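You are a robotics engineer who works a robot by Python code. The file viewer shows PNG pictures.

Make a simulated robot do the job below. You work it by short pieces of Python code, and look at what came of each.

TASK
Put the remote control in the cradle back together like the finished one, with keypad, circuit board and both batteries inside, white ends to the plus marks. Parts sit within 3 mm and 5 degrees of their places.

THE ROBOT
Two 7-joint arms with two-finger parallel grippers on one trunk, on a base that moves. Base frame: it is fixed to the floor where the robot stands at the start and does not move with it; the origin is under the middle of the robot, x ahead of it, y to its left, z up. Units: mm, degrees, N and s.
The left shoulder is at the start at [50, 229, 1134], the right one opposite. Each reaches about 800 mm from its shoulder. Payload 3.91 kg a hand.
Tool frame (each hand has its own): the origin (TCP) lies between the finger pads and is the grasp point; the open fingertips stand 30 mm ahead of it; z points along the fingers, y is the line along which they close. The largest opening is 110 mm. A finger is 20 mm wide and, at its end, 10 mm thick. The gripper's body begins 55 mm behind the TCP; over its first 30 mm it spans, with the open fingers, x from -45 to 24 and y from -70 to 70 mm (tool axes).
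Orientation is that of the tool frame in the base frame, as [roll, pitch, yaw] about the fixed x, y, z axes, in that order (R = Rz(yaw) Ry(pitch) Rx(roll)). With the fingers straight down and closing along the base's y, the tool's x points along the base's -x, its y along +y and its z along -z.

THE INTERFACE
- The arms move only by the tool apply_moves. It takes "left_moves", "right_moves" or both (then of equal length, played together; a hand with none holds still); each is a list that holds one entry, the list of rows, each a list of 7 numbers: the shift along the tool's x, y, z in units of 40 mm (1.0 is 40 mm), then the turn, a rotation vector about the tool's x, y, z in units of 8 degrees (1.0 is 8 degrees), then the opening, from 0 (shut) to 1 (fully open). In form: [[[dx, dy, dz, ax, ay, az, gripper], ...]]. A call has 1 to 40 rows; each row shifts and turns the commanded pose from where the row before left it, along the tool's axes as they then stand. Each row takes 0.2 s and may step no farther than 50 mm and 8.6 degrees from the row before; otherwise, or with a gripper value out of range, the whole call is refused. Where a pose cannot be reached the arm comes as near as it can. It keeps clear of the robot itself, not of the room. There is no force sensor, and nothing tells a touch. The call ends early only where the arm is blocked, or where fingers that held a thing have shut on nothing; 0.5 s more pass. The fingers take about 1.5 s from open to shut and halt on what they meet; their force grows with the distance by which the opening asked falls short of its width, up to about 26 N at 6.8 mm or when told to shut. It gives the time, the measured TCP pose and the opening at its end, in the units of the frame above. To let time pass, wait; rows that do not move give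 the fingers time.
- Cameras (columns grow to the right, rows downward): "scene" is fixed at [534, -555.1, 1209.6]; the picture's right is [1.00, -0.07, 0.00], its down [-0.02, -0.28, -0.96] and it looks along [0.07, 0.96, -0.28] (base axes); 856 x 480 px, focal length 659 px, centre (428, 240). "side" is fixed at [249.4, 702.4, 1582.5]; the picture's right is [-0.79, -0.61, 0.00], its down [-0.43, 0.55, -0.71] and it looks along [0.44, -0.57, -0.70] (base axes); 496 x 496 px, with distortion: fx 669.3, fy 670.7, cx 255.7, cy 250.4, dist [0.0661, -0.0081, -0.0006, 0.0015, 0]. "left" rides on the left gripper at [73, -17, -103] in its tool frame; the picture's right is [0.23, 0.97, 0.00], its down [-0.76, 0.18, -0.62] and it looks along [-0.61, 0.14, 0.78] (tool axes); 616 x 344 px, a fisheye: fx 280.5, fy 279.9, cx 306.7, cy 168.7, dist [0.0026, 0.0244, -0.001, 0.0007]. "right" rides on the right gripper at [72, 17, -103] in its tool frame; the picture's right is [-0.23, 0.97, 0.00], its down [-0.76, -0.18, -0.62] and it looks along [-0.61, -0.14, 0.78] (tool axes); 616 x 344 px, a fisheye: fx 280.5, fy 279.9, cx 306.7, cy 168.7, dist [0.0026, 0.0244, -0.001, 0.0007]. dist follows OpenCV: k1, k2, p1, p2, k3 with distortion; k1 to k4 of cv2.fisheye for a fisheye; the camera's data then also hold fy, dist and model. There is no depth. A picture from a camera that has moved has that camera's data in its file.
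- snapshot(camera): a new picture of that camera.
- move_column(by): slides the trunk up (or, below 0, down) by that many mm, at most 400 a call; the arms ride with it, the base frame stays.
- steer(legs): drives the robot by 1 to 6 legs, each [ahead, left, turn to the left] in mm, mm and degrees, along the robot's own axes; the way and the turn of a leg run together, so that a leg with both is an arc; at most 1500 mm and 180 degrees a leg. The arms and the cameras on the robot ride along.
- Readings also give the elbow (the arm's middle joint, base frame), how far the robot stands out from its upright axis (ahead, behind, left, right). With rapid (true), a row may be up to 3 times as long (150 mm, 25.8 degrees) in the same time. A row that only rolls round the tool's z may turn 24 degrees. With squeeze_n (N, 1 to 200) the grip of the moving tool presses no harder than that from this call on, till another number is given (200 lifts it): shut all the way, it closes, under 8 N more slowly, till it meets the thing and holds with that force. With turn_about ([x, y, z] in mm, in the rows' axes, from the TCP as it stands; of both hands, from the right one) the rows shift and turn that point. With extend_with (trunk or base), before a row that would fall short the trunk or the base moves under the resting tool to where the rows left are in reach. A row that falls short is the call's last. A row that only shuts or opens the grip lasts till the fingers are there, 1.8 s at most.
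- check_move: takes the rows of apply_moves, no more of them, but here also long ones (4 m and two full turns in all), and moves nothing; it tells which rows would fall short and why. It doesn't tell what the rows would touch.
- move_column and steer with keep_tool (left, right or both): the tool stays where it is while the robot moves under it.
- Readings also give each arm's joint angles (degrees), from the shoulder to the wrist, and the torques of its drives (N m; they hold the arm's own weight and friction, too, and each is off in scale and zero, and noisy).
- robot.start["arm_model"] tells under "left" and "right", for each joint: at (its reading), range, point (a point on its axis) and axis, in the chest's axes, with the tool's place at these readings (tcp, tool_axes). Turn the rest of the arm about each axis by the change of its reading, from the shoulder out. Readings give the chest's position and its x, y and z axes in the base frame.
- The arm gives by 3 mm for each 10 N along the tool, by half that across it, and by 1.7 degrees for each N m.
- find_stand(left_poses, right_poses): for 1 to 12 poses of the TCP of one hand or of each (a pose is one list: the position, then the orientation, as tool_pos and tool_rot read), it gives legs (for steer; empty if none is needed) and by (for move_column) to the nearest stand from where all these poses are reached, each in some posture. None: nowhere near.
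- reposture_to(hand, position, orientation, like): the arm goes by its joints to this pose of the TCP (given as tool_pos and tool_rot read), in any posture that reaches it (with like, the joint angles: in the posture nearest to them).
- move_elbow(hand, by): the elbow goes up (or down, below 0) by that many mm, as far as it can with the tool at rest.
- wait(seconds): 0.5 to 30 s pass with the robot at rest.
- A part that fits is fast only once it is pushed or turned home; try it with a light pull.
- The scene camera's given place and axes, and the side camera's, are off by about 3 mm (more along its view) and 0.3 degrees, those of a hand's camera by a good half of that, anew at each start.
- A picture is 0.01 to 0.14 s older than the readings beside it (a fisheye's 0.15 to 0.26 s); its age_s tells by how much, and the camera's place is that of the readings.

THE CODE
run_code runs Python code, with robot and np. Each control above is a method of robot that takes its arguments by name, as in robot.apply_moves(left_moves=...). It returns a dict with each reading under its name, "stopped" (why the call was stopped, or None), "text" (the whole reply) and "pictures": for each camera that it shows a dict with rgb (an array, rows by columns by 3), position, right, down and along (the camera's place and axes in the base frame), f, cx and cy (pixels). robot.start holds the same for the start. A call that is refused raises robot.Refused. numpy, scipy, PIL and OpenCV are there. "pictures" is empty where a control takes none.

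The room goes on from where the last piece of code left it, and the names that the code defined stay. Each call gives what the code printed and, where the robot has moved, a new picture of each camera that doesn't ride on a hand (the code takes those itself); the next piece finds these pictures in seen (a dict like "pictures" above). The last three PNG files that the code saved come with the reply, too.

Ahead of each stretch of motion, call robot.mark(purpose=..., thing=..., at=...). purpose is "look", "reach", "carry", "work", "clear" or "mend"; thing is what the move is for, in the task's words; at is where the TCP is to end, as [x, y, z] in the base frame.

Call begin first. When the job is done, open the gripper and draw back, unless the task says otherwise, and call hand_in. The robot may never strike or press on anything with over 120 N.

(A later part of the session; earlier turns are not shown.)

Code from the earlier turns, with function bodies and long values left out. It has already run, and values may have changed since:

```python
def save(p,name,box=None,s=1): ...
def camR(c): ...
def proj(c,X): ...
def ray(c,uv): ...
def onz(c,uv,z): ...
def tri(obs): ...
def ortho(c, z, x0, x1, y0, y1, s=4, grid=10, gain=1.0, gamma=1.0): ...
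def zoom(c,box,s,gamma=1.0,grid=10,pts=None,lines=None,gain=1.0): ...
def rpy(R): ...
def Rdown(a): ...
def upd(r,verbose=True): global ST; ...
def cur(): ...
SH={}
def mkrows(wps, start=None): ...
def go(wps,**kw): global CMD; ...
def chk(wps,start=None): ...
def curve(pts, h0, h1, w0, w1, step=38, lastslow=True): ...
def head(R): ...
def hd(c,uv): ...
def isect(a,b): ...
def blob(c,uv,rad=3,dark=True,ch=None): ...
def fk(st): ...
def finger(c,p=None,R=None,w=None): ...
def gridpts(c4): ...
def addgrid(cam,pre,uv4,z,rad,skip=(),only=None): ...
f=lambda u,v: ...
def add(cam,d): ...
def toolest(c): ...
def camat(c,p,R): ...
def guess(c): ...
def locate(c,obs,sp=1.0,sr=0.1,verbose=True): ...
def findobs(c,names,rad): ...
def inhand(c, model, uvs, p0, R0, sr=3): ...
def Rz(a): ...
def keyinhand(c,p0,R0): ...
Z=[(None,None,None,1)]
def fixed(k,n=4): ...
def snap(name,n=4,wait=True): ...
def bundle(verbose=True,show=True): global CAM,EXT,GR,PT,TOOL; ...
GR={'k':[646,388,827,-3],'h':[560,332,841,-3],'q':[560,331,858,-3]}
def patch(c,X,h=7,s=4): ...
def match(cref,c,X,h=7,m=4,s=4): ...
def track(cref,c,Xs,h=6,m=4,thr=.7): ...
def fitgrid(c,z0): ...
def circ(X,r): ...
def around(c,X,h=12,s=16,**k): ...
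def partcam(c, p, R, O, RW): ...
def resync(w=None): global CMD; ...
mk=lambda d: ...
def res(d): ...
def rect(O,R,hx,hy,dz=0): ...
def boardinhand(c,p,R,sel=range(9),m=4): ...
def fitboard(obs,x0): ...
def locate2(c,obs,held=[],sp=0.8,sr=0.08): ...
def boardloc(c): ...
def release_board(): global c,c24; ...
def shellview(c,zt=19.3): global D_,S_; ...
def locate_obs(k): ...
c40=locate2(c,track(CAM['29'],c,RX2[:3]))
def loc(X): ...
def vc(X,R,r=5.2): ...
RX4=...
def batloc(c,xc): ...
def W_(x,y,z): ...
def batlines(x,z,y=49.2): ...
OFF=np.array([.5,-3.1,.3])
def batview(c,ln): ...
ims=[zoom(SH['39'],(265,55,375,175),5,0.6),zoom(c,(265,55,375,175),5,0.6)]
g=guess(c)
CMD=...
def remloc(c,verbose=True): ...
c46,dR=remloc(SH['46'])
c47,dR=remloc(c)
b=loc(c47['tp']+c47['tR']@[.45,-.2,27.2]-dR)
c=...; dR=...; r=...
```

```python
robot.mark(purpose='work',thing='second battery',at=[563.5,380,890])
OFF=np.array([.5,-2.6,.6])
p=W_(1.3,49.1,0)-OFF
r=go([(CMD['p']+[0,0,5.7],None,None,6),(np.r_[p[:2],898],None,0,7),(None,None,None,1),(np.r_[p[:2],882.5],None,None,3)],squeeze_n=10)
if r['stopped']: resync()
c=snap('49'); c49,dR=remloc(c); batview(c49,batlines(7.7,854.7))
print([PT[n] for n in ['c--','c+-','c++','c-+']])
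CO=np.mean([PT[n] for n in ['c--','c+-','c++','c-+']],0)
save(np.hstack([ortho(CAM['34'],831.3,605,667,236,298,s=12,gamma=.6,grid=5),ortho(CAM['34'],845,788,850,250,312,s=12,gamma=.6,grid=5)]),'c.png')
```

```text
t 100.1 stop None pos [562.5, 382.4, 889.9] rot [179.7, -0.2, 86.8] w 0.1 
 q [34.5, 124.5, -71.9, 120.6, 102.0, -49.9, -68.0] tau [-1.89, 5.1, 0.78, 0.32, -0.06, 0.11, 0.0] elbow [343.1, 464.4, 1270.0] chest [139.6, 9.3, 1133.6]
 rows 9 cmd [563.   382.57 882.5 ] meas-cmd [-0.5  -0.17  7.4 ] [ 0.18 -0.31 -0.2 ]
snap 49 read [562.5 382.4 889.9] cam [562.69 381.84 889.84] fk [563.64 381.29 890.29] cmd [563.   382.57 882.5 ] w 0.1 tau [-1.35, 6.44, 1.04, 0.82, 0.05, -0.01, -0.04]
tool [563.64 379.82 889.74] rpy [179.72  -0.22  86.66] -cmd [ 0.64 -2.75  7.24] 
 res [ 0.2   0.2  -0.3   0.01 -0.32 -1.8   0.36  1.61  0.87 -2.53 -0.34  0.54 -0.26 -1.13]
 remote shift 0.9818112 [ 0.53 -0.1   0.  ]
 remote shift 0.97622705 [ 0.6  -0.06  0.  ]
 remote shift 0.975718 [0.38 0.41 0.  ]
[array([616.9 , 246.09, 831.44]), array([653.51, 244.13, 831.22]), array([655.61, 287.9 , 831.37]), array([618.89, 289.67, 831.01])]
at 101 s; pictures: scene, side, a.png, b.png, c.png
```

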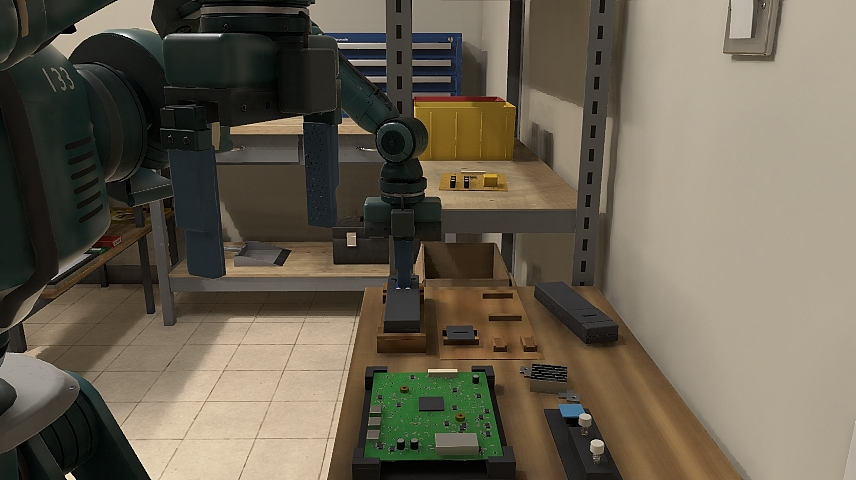

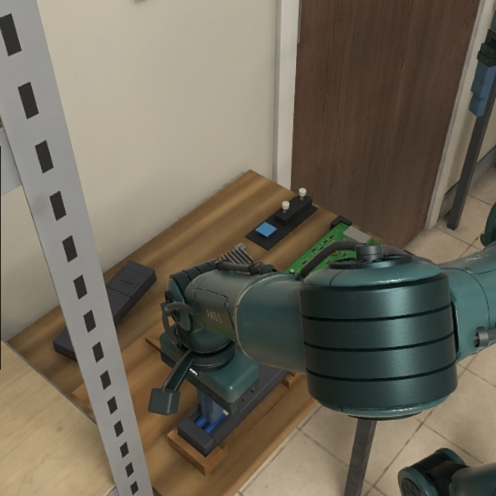

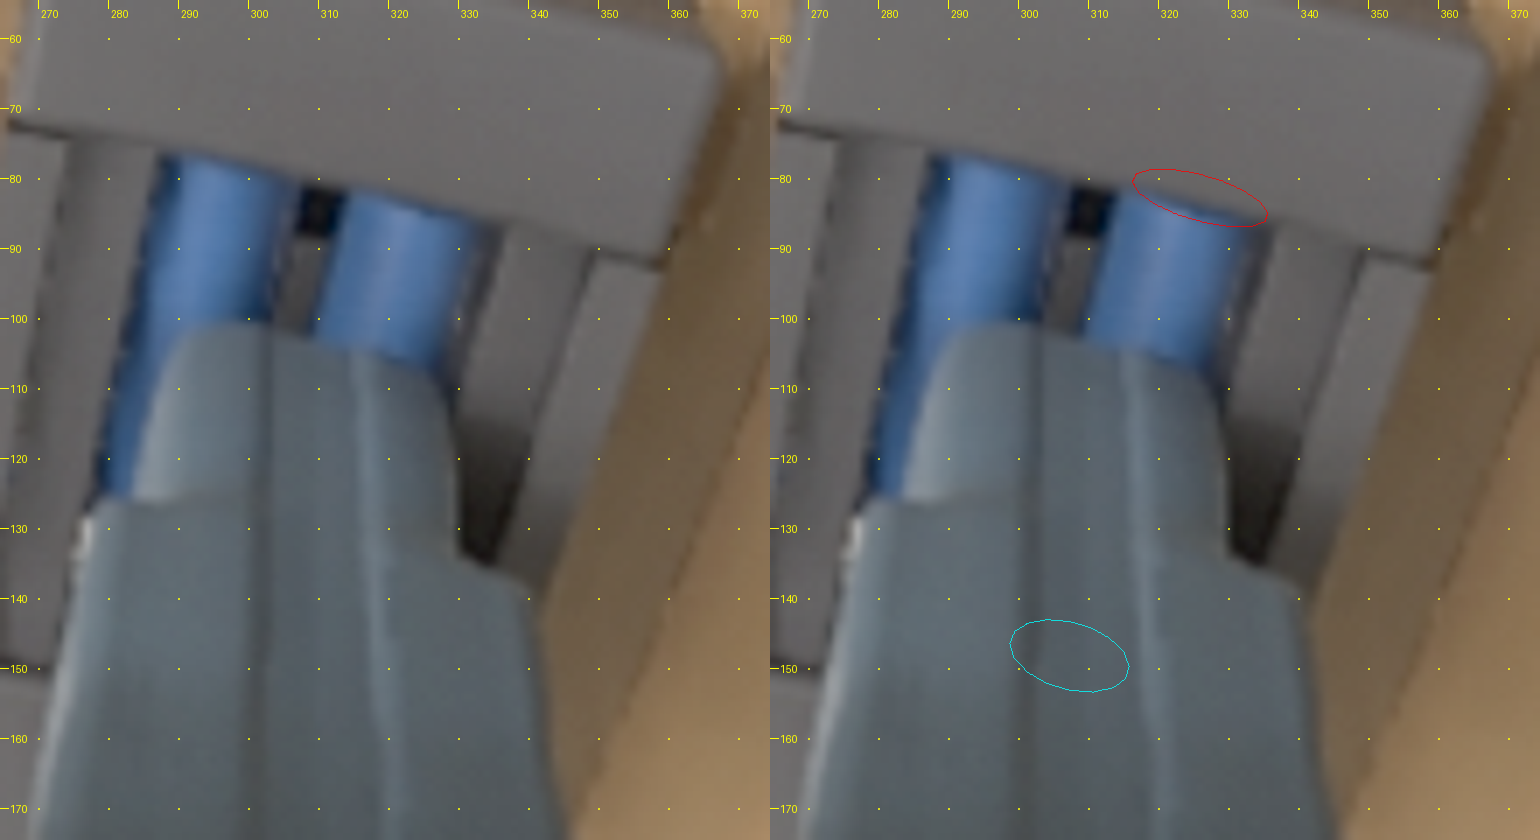

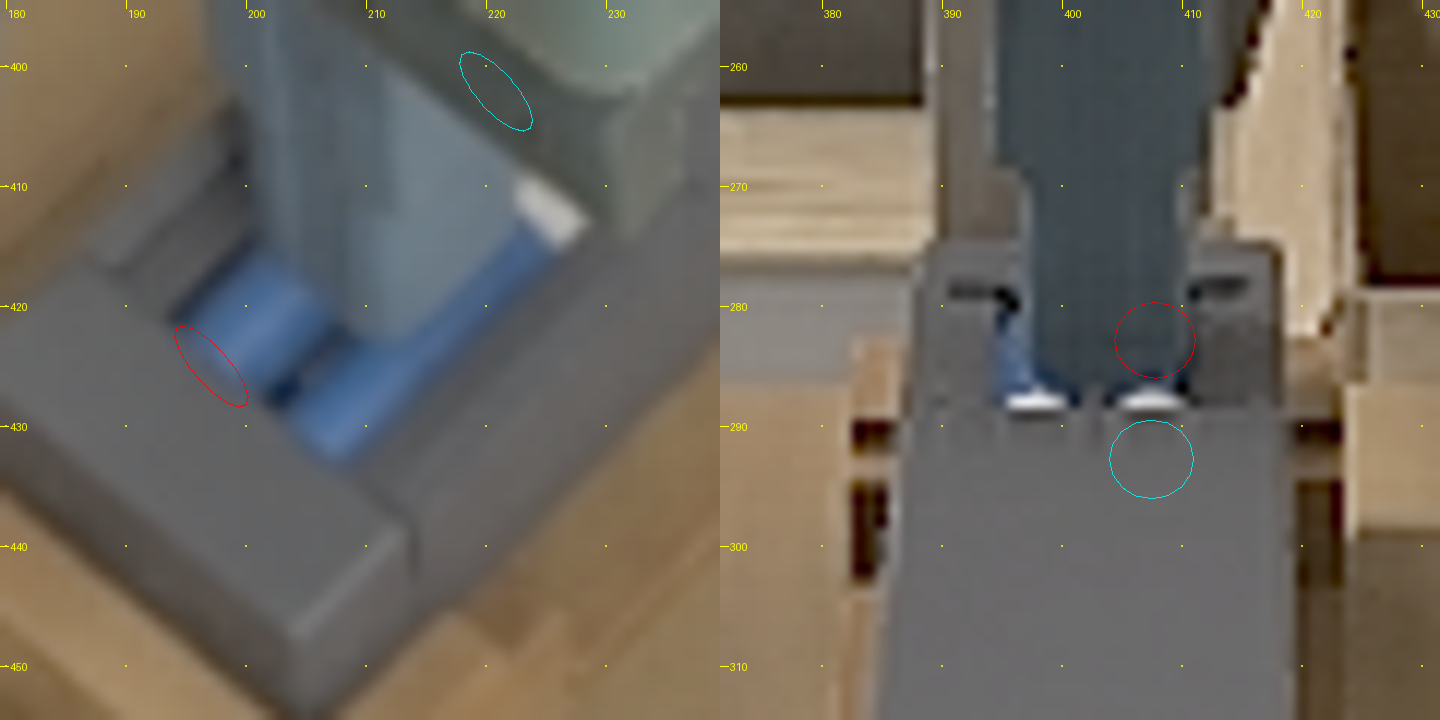

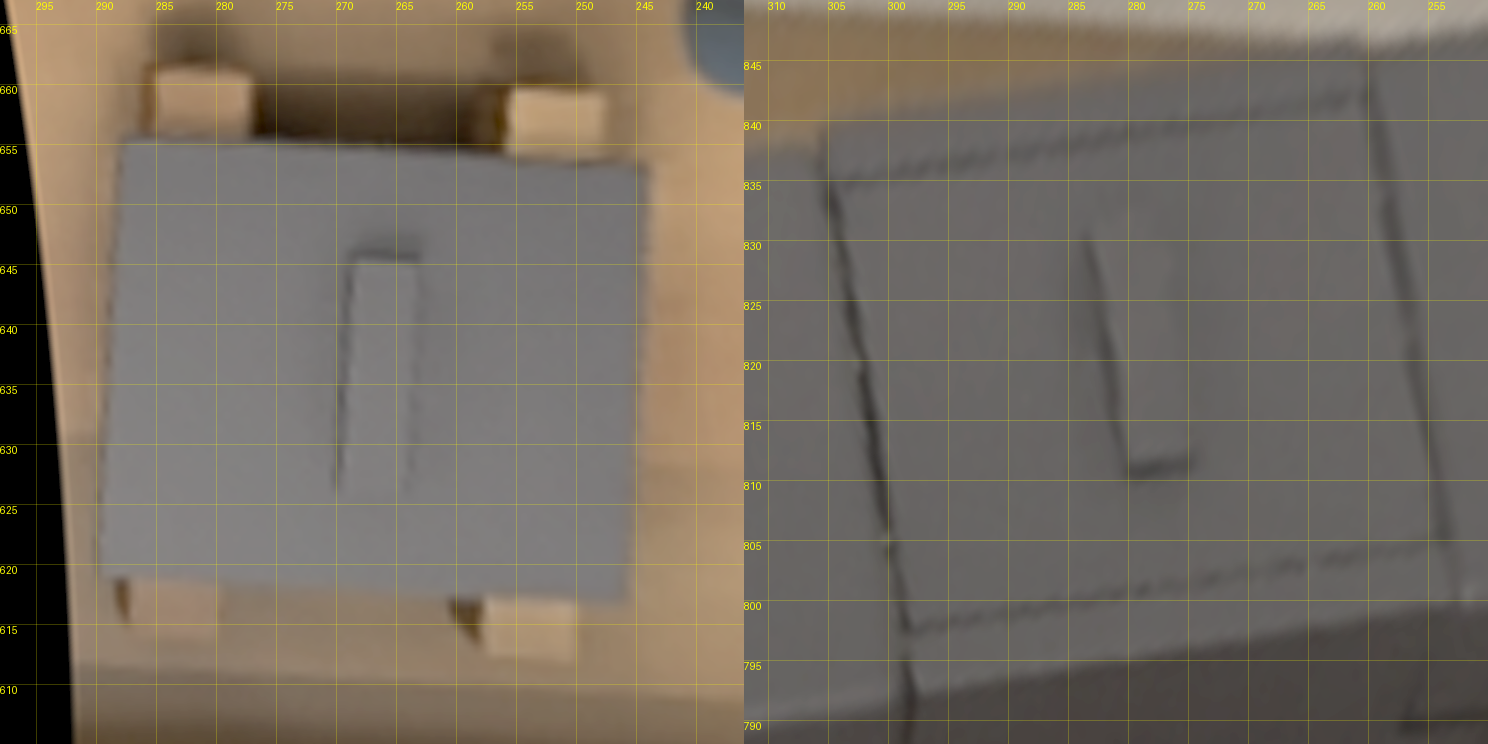

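```python
robot.mark(purpose='reach',thing='battery cover',at=[636.2,267,857])
w0=[(np.r_[CMD['p'][:2],899],None,None,9)]
old=dict(CMD); CMD=mkrows(w0)[1]; W=curve([[570,372,915],[634,278,918],[636,269.3,872]],87,177.2,0,56,step=32); CMD=old
W=[(p,R,min(56,14+w*1.2),s) for p,R,w,s in W]
r=go(w0+W)
if r['stopped']: resync()
c=snap('50'); g=guess(c)
CN=['c--','c+-','c++','c-+']
save(c,'a.png',s=2.4)
save(zoom(g,(235,50,395,170),8,0.7,pts=[PT[n] for n in CN]),'b.png')
Dn=fixed('D',6);Sn=fixed('S',6)
save(np.hstack([zoom(Dn,(180,395,240,455),12,0.6),zoom(Sn,(372,255,432,315),12,0.6)]),'c.png')
```

```text
t 103.6 stop None pos [637.5, 268.3, 871.8] rot [179.7, -0.4, 177.5] w 56.4 
 q [17.4, 101.1, -39.2, 115.0, 91.0, -66.6, 45.2] tau [5.16, 13.24, 6.1, 0.49, -0.02, 0.07, -0.06] elbow [439.5, 460.9, 1181.7] chest [140.1, 10.8, 1133.4]
 rows 13 cmd [636.  269.3 872. ] meas-cmd [ 1.5 -1.  -0.2] [0.32 0.39 0.3 ]
snap 50 read [637.4 268.2 872.1] cam [636.81 267.45 872.32] fk [636.78 268.79 872.13] cmd [636.  269.3 872. ] w 56.4 tau [5.58, 13.25, 6.04, 0.51, 0.0, 0.04, -0.09]
at 104 s; pictures: scene, side, a.png, b.png, c.png
```

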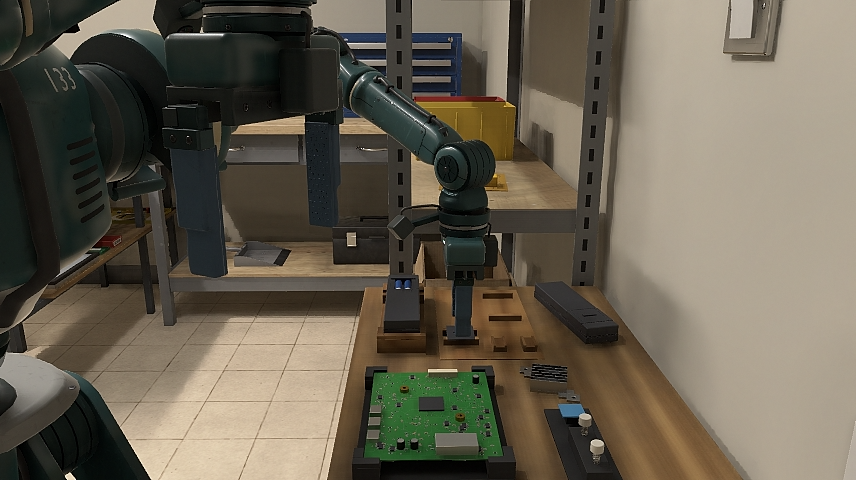

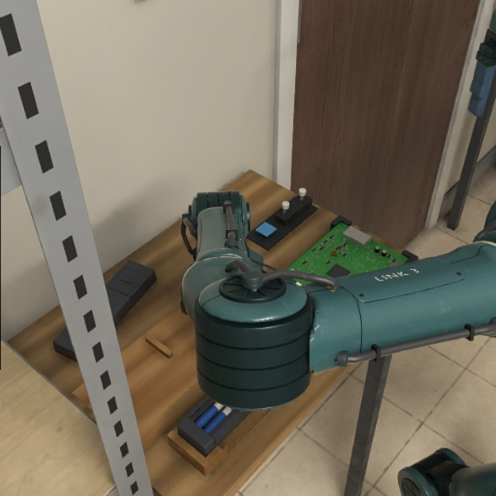

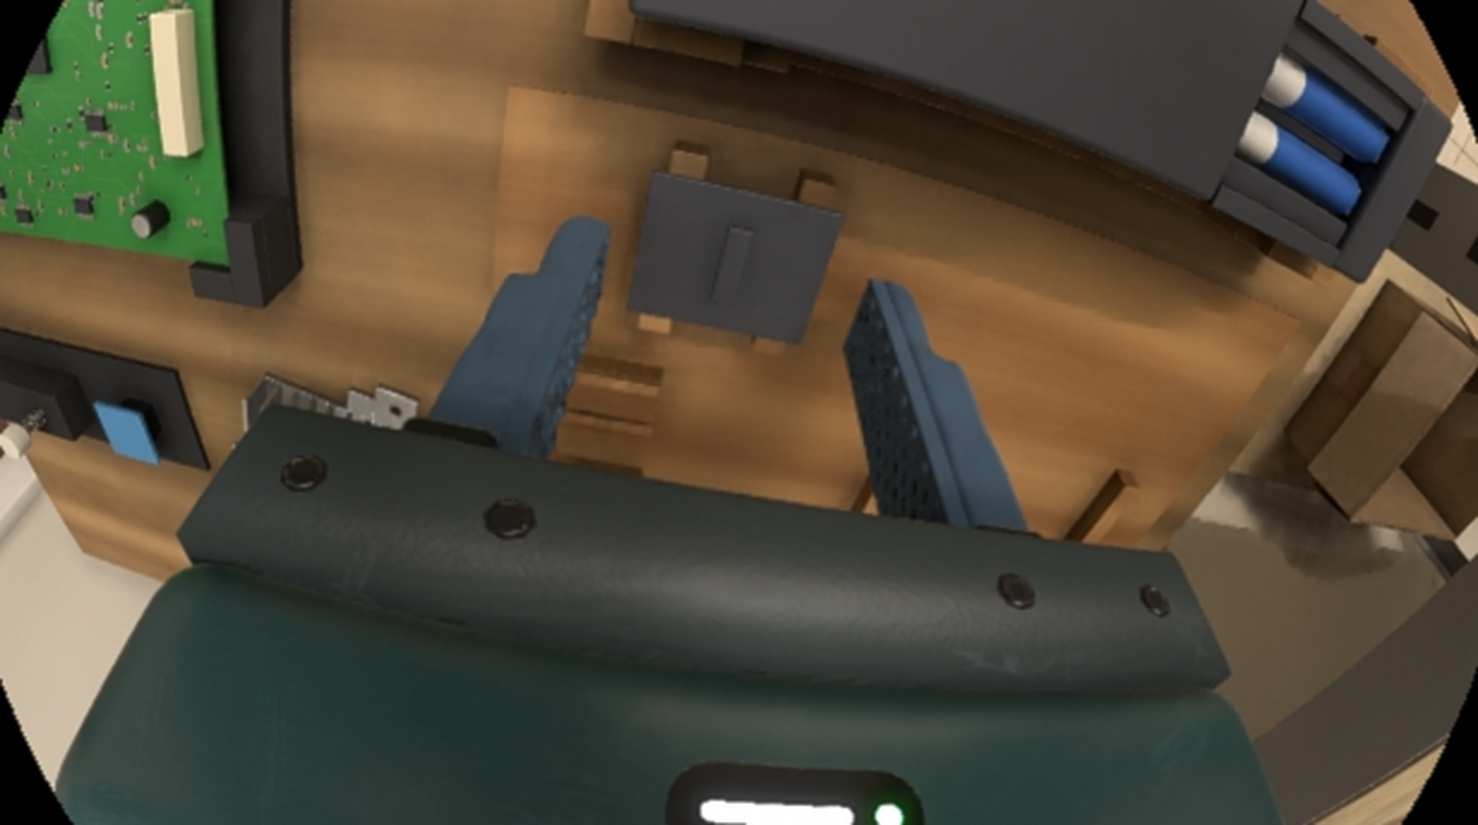

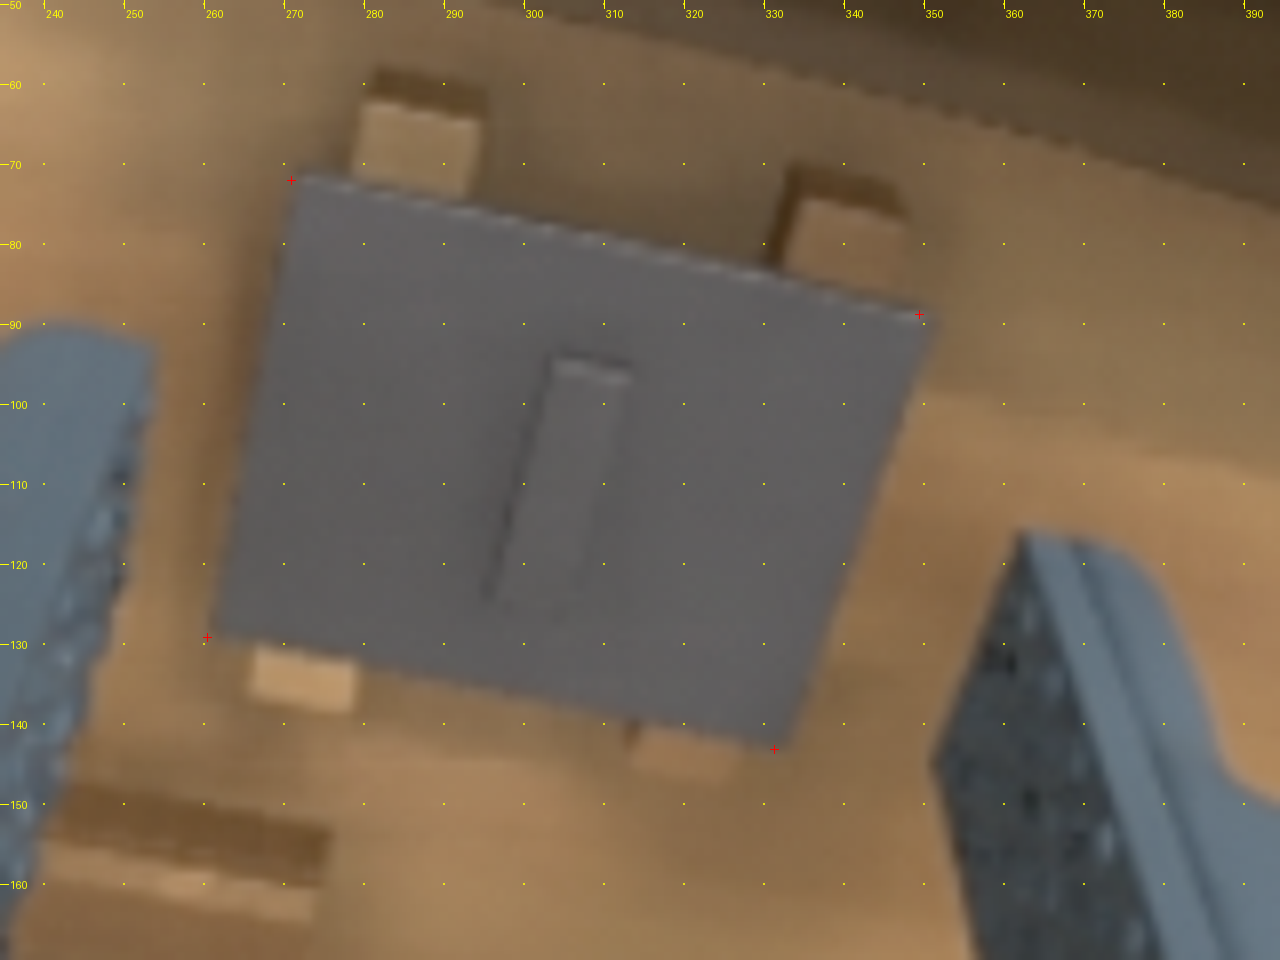

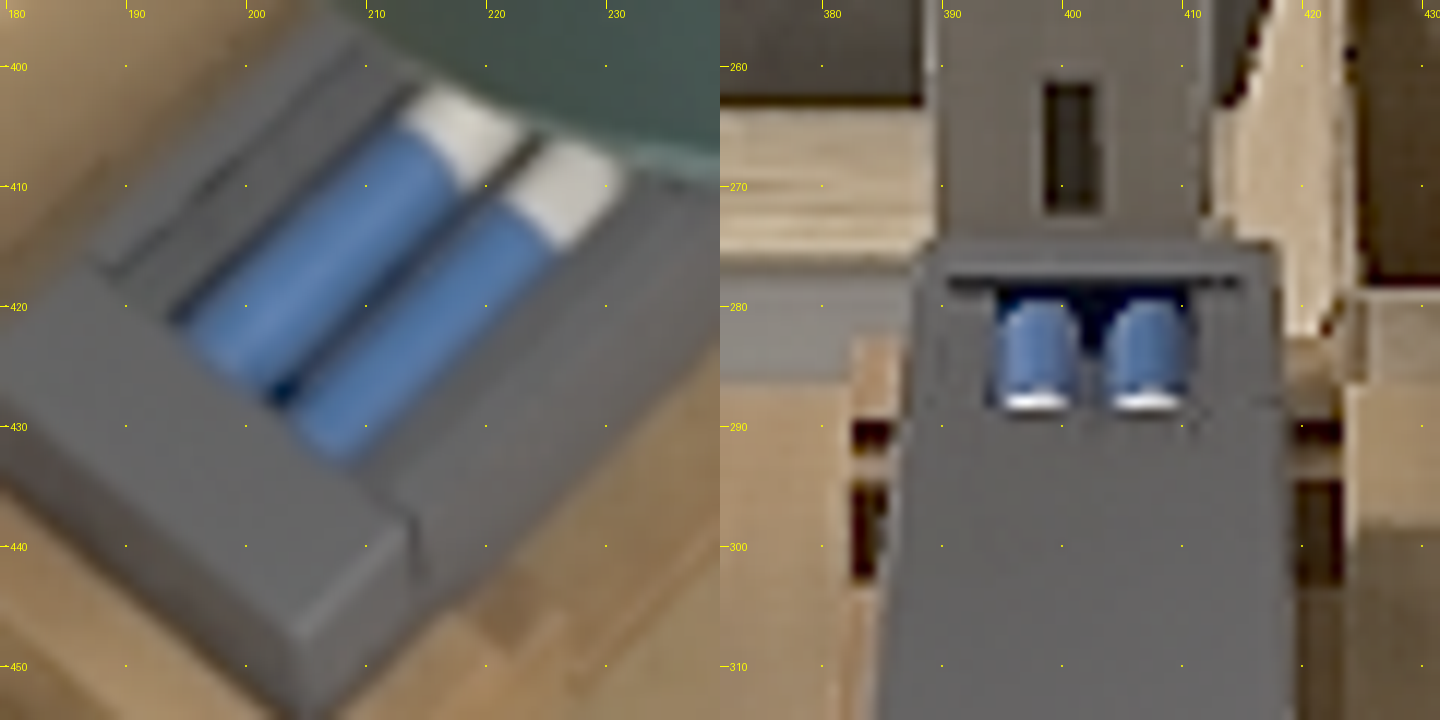

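```python
uv50={'c--':(271.8,71.2),'c-+':(352,88.8),'c++':(333.3,143.3),'c+-':(260.8,129.3),'tray--':f(508,87)}
c50=locate2(SH['50'],[(PT[n],uv) for n,uv in uv50.items()])
print([onz(c50,uv50[n],831.3) for n in CN])
off=c50['tp']-CMD['p']; CMD['R']=c50['tR']
r=go([(np.array([636.2,266.95,856.7])-off,Rdown(177.2),None,8)]+Z+[(None,None,0,1)],squeeze_n=10)
if r['stopped']: resync()
c=snap('51'); g=guess(c)
save(zoom(g,(235,60,395,180),8,0.7,pts=[PT[n] for n in CN]),'b.png')
```

```text
tool [637.79 267.38 870.97] rpy [179.82  -0.41 177.14] -cmd [ 1.79 -1.92 -1.03] 
 res [ 2.2   1.51 -1.99 -0.68 -1.05  0.35  2.98 -0.06 -1.32 -1.08  0.99 -0.96 -1.51 -0.34  0.06  0.03]
[array([616.78, 245.76, 831.3 ]), array([653.54, 243.69, 831.3 ]), array([655.56, 288.06, 831.3 ]), array([618.82, 289.9 , 831.3 ])]
t 106.0 stop None pos [634.9, 268.3, 856.8] rot [179.7, 0.2, 177.1] w 43.8 
 q [16.4, 100.2, -40.6, 115.3, 88.6, -64.3, 46.2] tau [5.18, 12.71, 6.06, 0.58, 0.03, -0.01, -0.05] elbow [441.6, 456.8, 1178.5] chest [140.0, 10.8, 1133.4]
 rows 4 cmd [634.41 268.87 857.73] meas-cmd [ 0.49 -0.57 -0.93] [ 0.29 -0.21 -0.1 ]
snap 51 read [634.9 268.3 856.8] cam [635.46 265.9  857.19] fk [634.27 268.03 857.43] cmd [634.41 268.87 857.73] w 43.8 tau [5.36, 12.68, 6.01, 0.59, -0.01, 0.0, -0.04]
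at 107 s; pictures: scene, side, b.png
```

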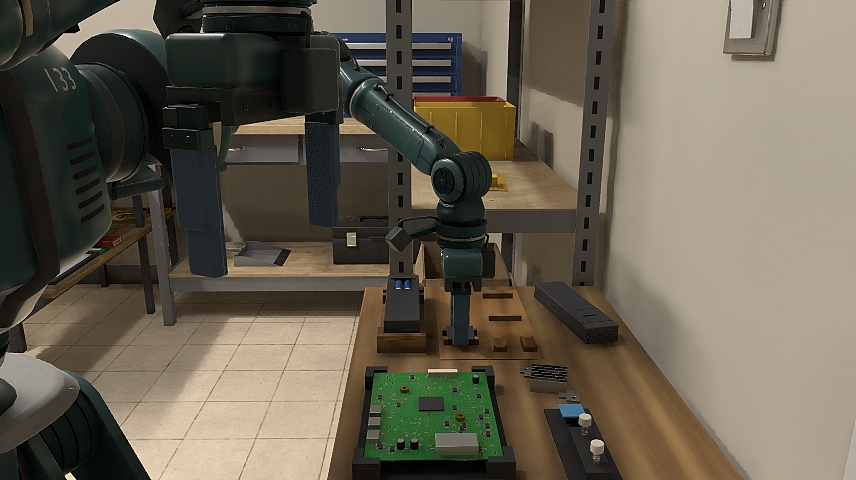

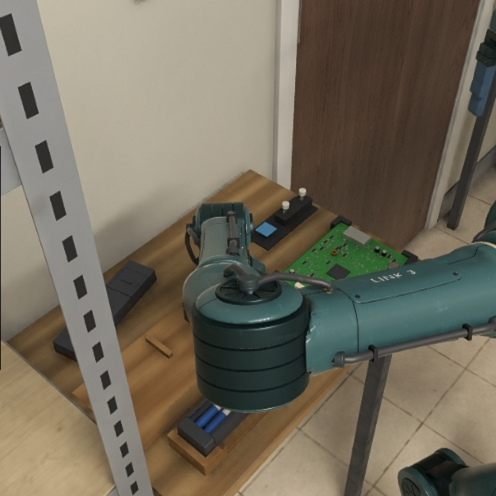

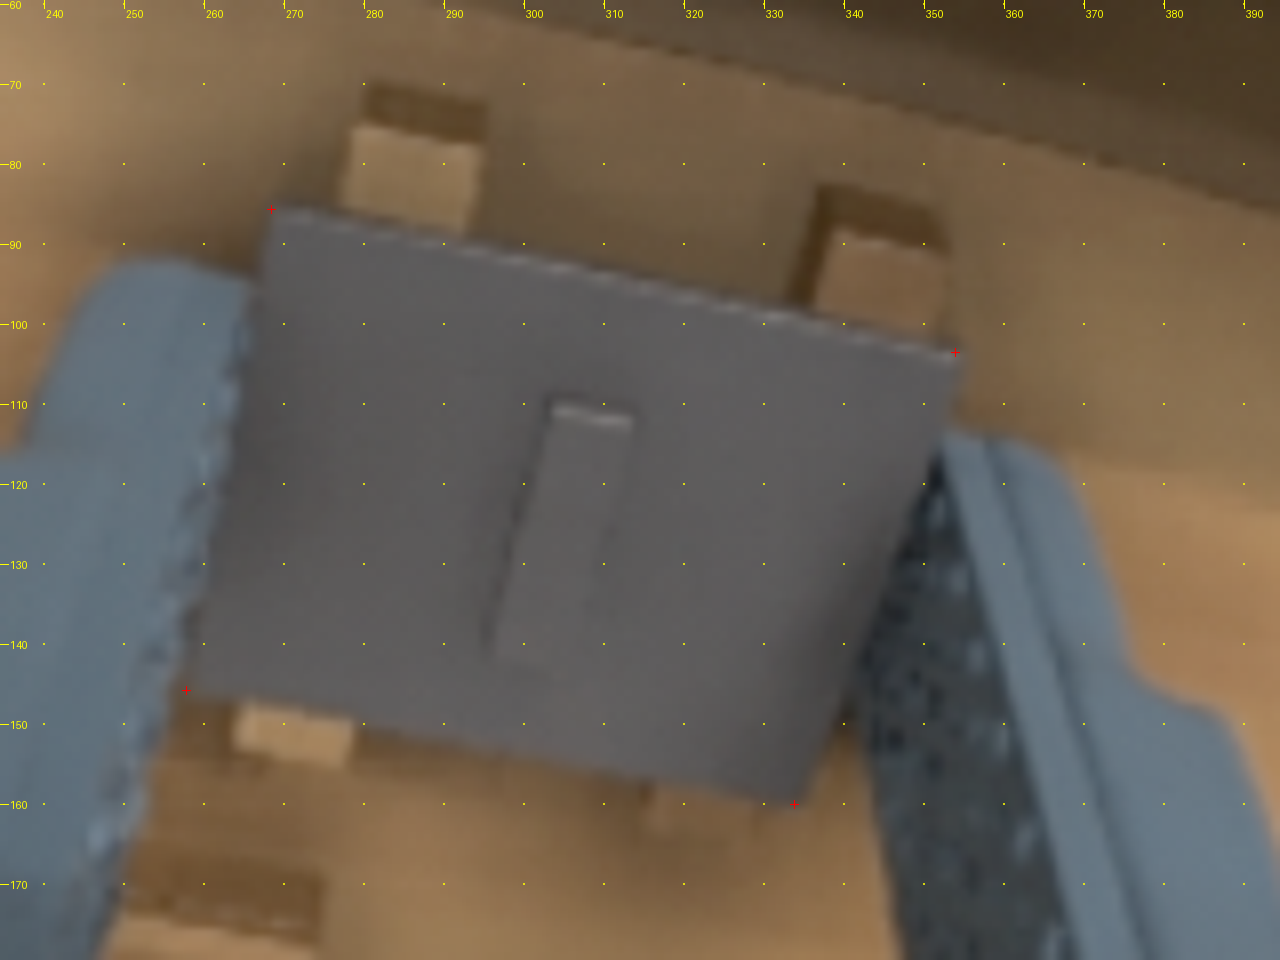

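```python
CM=np.array([(-18.4,-22.15,0),(18.4,-22.15,0),(18.4,22.15,0),(-18.4,22.15,0)]); RC=Rdown(177).T@Rz(-3)
cp,cR=inhand(c,CM,[(268.7,85.2),(257.7,145.8),(334.5,160.6),(355.5,103.7)],np.array([0,0,25.5]),RC,sr=.5)
robot.mark(purpose='carry',thing='battery cover',at=[561,380,892.5])
tgt=W_(.1,49.15,0)-Rdown(176.9)@cp*[1,1,0]; off=np.array([.5,-1.8,-.3]); print(tgt)
w0=[(CMD['p']+[0,0,7],None,None,7)]
old=dict(CMD); CMD=mkrows(w0)[1]; W=curve([[634,272,902],[590,350,920],np.r_[tgt[:2],898]-off],177.2,176.95,0,0,step=18); CMD=old
r=go(w0+W)
if r['stopped']: resync()
c=snap('52'); g=guess(c)
save(c,'a.png',s=2.4)
rec=[W_(x,y,862) for x,y in [(-19.1,26.3),(19.1,26.3),(19.1,72),(-19.1,72),(-19.1,26.3)]]
save(zoom(g,(235,45,415,175),8,0.6),'b.png')
```

```text
in hand [-1.07 -0.21 25.51] rot [ 0.3  -0.14  0.09] rms 0.18
[561.26 380.35   0.  ]
t 109.0 stop None pos [561.0, 379.8, 896.4] rot [179.8, 0.2, 177.1] w 43.8 
 q [29.0, 127.2, -68.8, 121.8, 105.6, -46.9, 21.0] tau [0.57, 11.32, 4.87, -1.52, -0.07, -0.07, -0.01] elbow [346.4, 449.3, 1289.6] chest [140.0, 10.7, 1133.4]
 rows 10 cmd [560.76 382.15 898.3 ] meas-cmd [ 0.24 -2.35 -1.9 ] [ 0.19 -0.21  0.15]
snap 52 read [560.8 379.8 896.2] cam [560.44 379.16 897.54] fk [559.75 380.23 897.22] cmd [560.76 382.15 898.3 ] w 43.8 tau [0.73, 11.8, 4.65, -1.09, 0.0, -0.02, -0.01]
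at 109 s; pictures: scene, side, a.png, b.png
```

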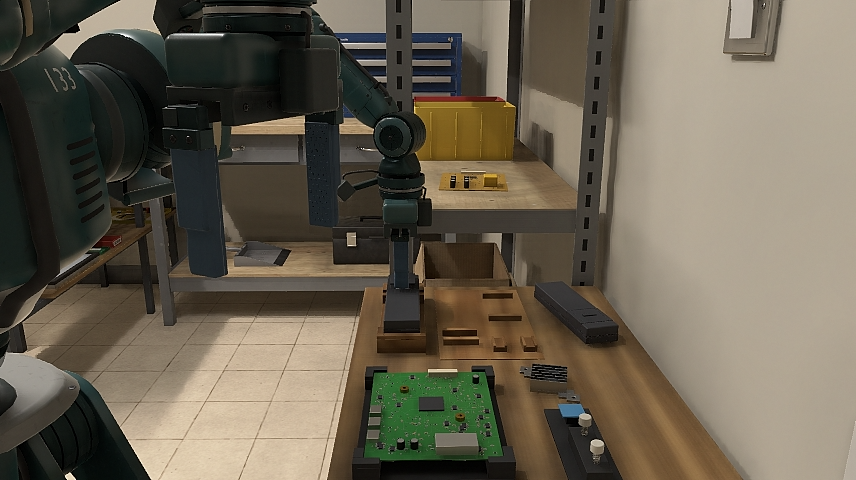

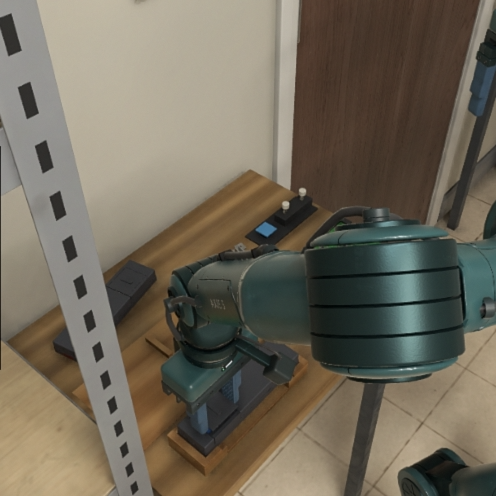

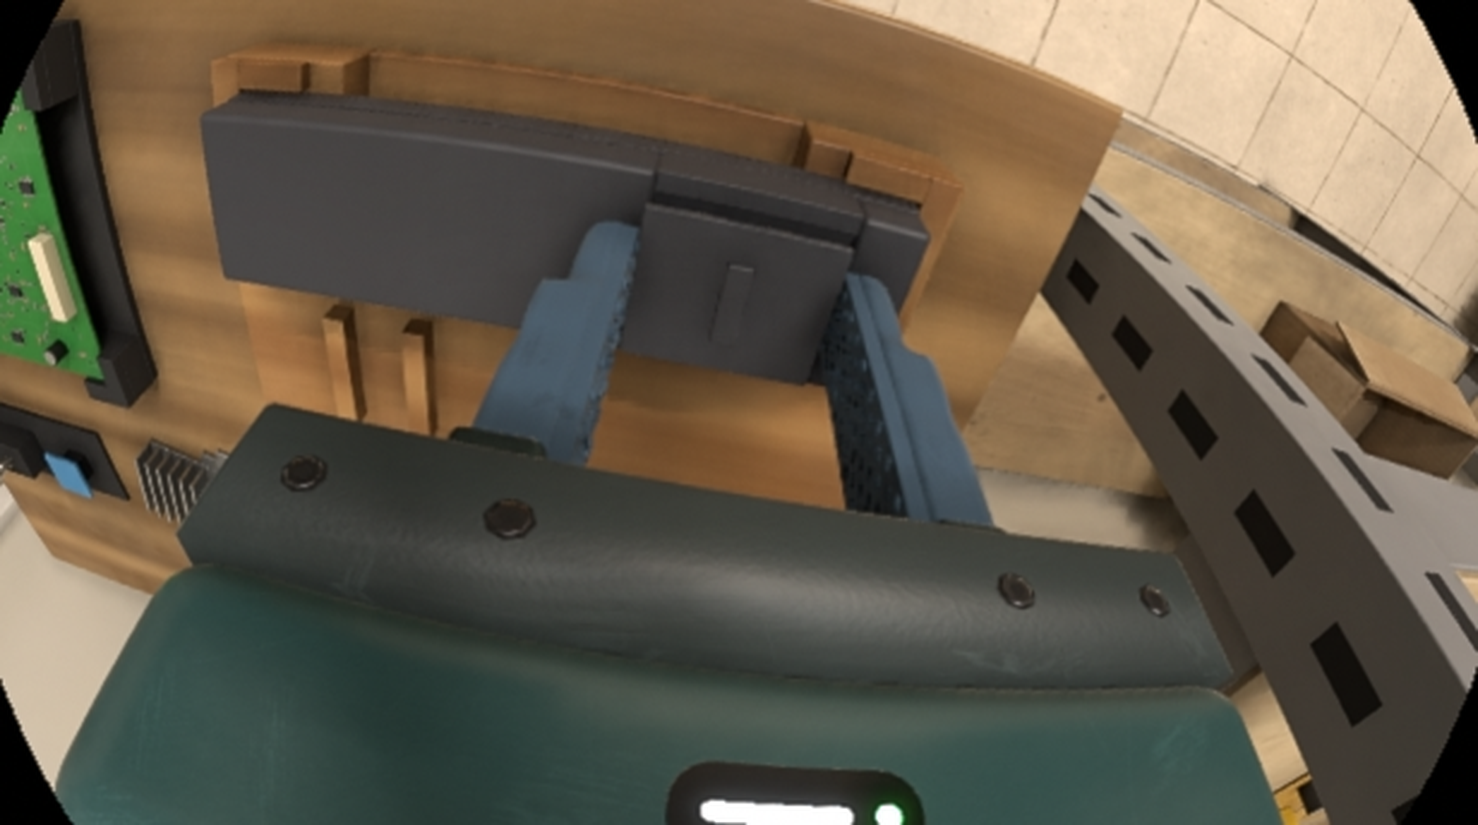

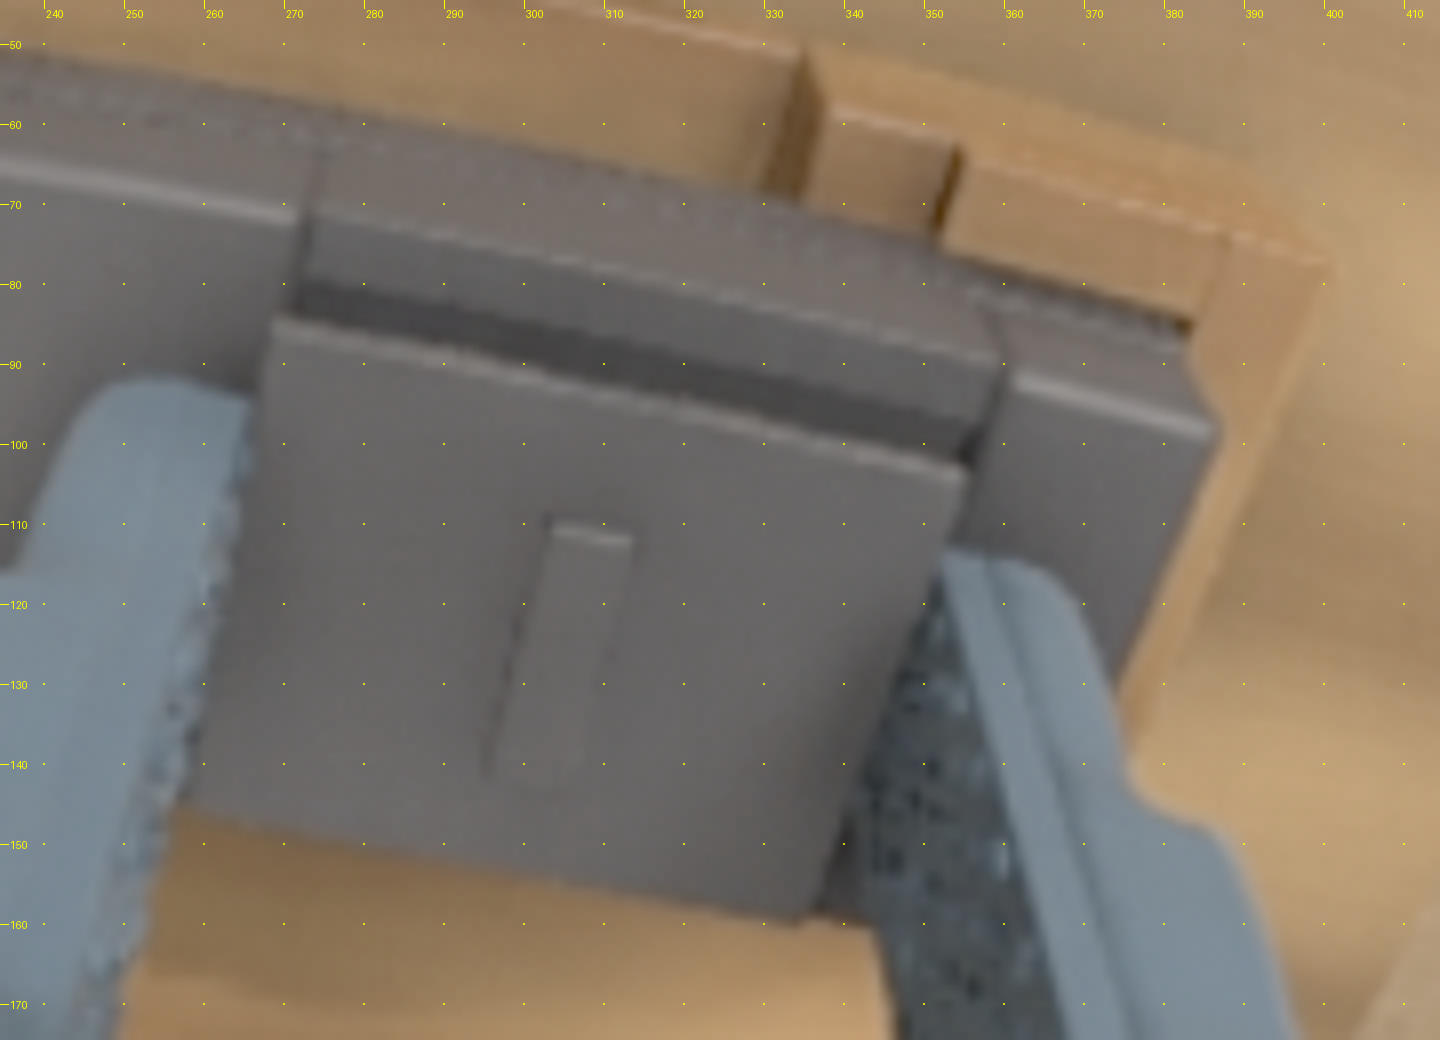

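```python
g52=guess(SH['52'])
for nm,uv in [('g0',(272.7,71)),('g1',(360.2,90.3)),('i0',(271.8,79)),('i1',(357.5,97.7)),('far',(340,160)),('end',(387,98.7)),('c0',f(203,116)),('c1',f(224,276)),('far2',f(515,328))]:
    print(nm,loc(onz(g52,uv,862.2)))
print('cover',loc(g52['tp']+g52['tR']@cp),rpy(g52['tR']@cR),g52['tp'])
print([loc(g52['tp']+g52['tR']@(cp+cR@m)) for m in CM])
Dn=fixed('D',6);Sn=fixed('S',6); ln=[rect(g52['tp']+g52['tR']@cp,g52['tR']@cR,18.4,22.15)]
save(np.hstack([zoom(Dn,(180,385,250,455),11,0.6,lines=ln),zoom(Sn,(367,250,437,320),11,0.6,lines=ln)]),'b.png')
```

```text
g0 [-23.36  26.71 862.2 ]
g1 [-23.74  73.39 862.2 ]
i0 [-18.92  27.06 862.2 ]
i1 [-19.23  73.37 862.2 ]
far [ 23.12  76.63 862.2 ]
end [-23.14  89.37 862.2 ]
c0 [-22.82 -87.9  862.2 ]
c1 [ 22.89 -88.84 862.2 ]
far2 [ 23.31  -0.92 862.2 ]
cover [ -0.72  48.59 871.48] [-0.07 -0.29 -3.05] [560.33 379.73 896.98]
[array([-19.11,  26.42, 871.42]), array([ 17.69,  26.45, 871.6 ]), array([ 17.66,  70.75, 871.55]), array([-19.14,  70.72, 871.36])]
at 109 s; pictures: b.png
```

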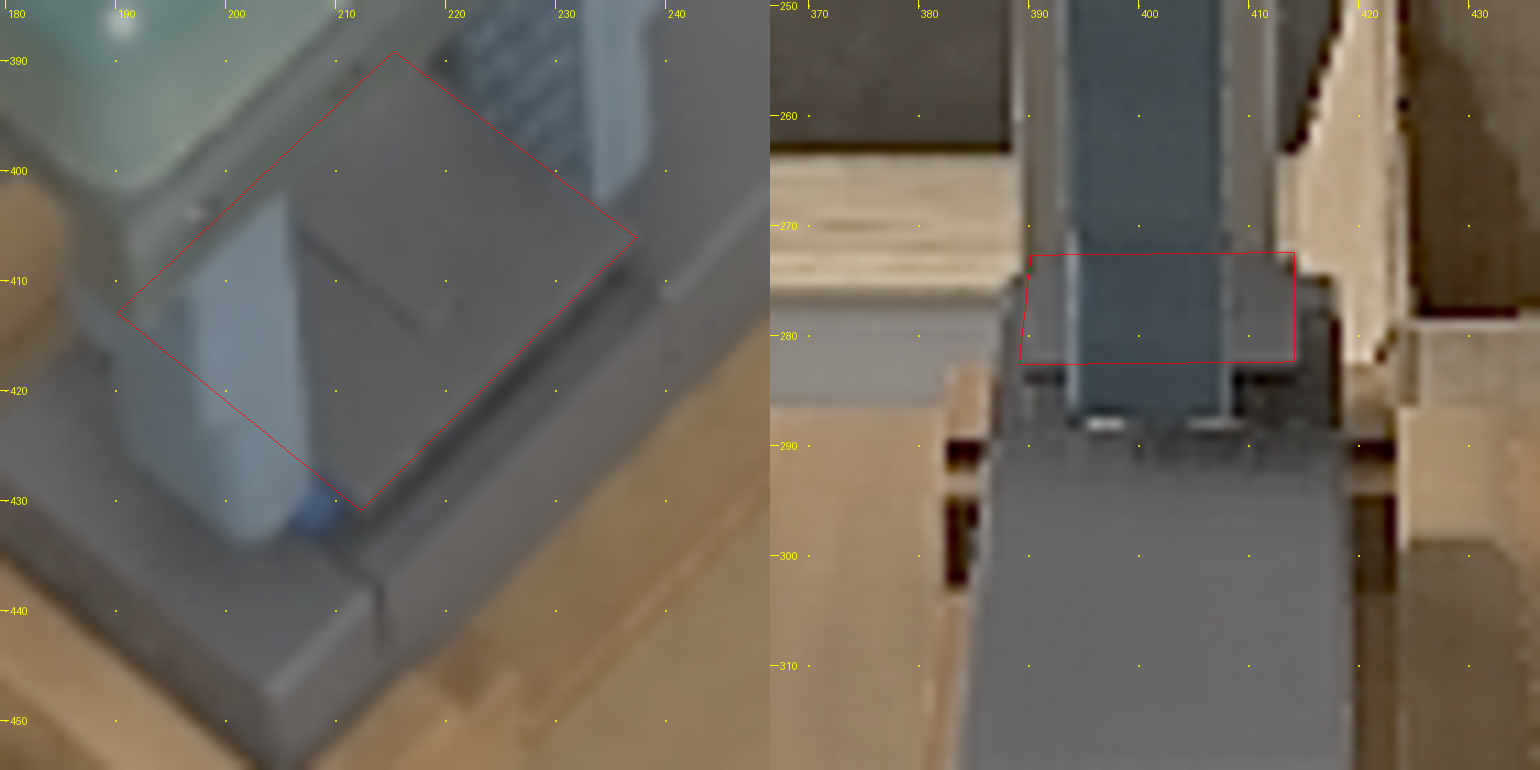

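```python
RX5=[onz(g52,uv,862.2) for uv in [(272.7,71),(360.2,90.3),(387,98.7),f(203,116),f(224,276)]]+[onz(g52,(354,63),843),onz(g52,f(305,66),843),onz(g52,f(338,315),826)]
def covloc(c):
    o=locate2(c,track(g52,c,RX5,h=4,m=3.5,thr=.75)); b=loc(o['tp']+o['tR']@cp); a=rpy(o['tR']@cR)[2]-GR['h'][3]; e=b[:2]-[0,50.1]; print('cover',b,'err',e,'angle',a); return o,e,a
def coverview(c):
    save(zoom(c,(235,45,415,175),8,0.6),'a.png')
    Dn=fixed('D',6);Sn=fixed('S',6)
    save(np.hstack([zoom(Dn,(180,385,250,455),11,0.6),zoom(Sn,(367,250,437,320),11,0.6)]),'b.png')
def release_cover():
    global c,c54
    robot.mark(purpose='clear',thing='battery cover',at=[561,381,893])
    r=go([(None,None,51,1)]); c=snap('54'); c54,e,a=covloc(c); coverview(c54)
r=go([(CMD['p']+[.8,1.4,-4.0],None,None,2.5)])
if r['stopped']: resync()
c=snap('53'); c53,e,a=covloc(c)
if abs(e[0])+.39*abs(a)<.6 and abs(e[1])+.33*abs(a)<.65: release_cover()
else: coverview(c53)
```

```text
t 110.1 stop None pos [562.4, 382.5, 893.2] rot [179.7, 0.1, 177.1] w 43.8 
 q [28.8, 126.6, -69.2, 121.2, 105.3, -46.6, 20.9] tau [1.49, 11.71, 4.32, -1.33, 0.09, -0.06, -0.08] elbow [350.0, 451.6, 1284.9] chest [140.0, 10.7, 1133.4]
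 rows 2 cmd [561.56 383.55 894.3 ] meas-cmd [ 0.84 -1.05 -1.1 ] [ 0.29 -0.12  0.15]
snap 53 read [562.4 382.4 893.2] cam [561.6  380.79 893.92] fk [561.54 382.56 893.84] cmd [561.56 383.55 894.3 ] w 43.8 tau [0.9, 11.98, 4.61, -0.77, -0.01, 0.01, -0.02]
tool [561.86 381.87 893.5 ] rpy [179.75   0.14 177.07] -cmd [ 0.31 -1.69 -0.8 ] 
 res [-0.21  0.02  0.36 -0.19 -0.42 -0.25 -0.01 -0.12  0.07  0.14  0.25  0.32 -0.05  0.09  0.06  0.03  0.02 -0.07 -0.19 -0.05 -0.06  0.23]
cover [  0.69  50.81 868.  ] err [0.69 0.71] angle 0.0713322646769261
at 111 s; pictures: scene, side, a.png, b.png
```

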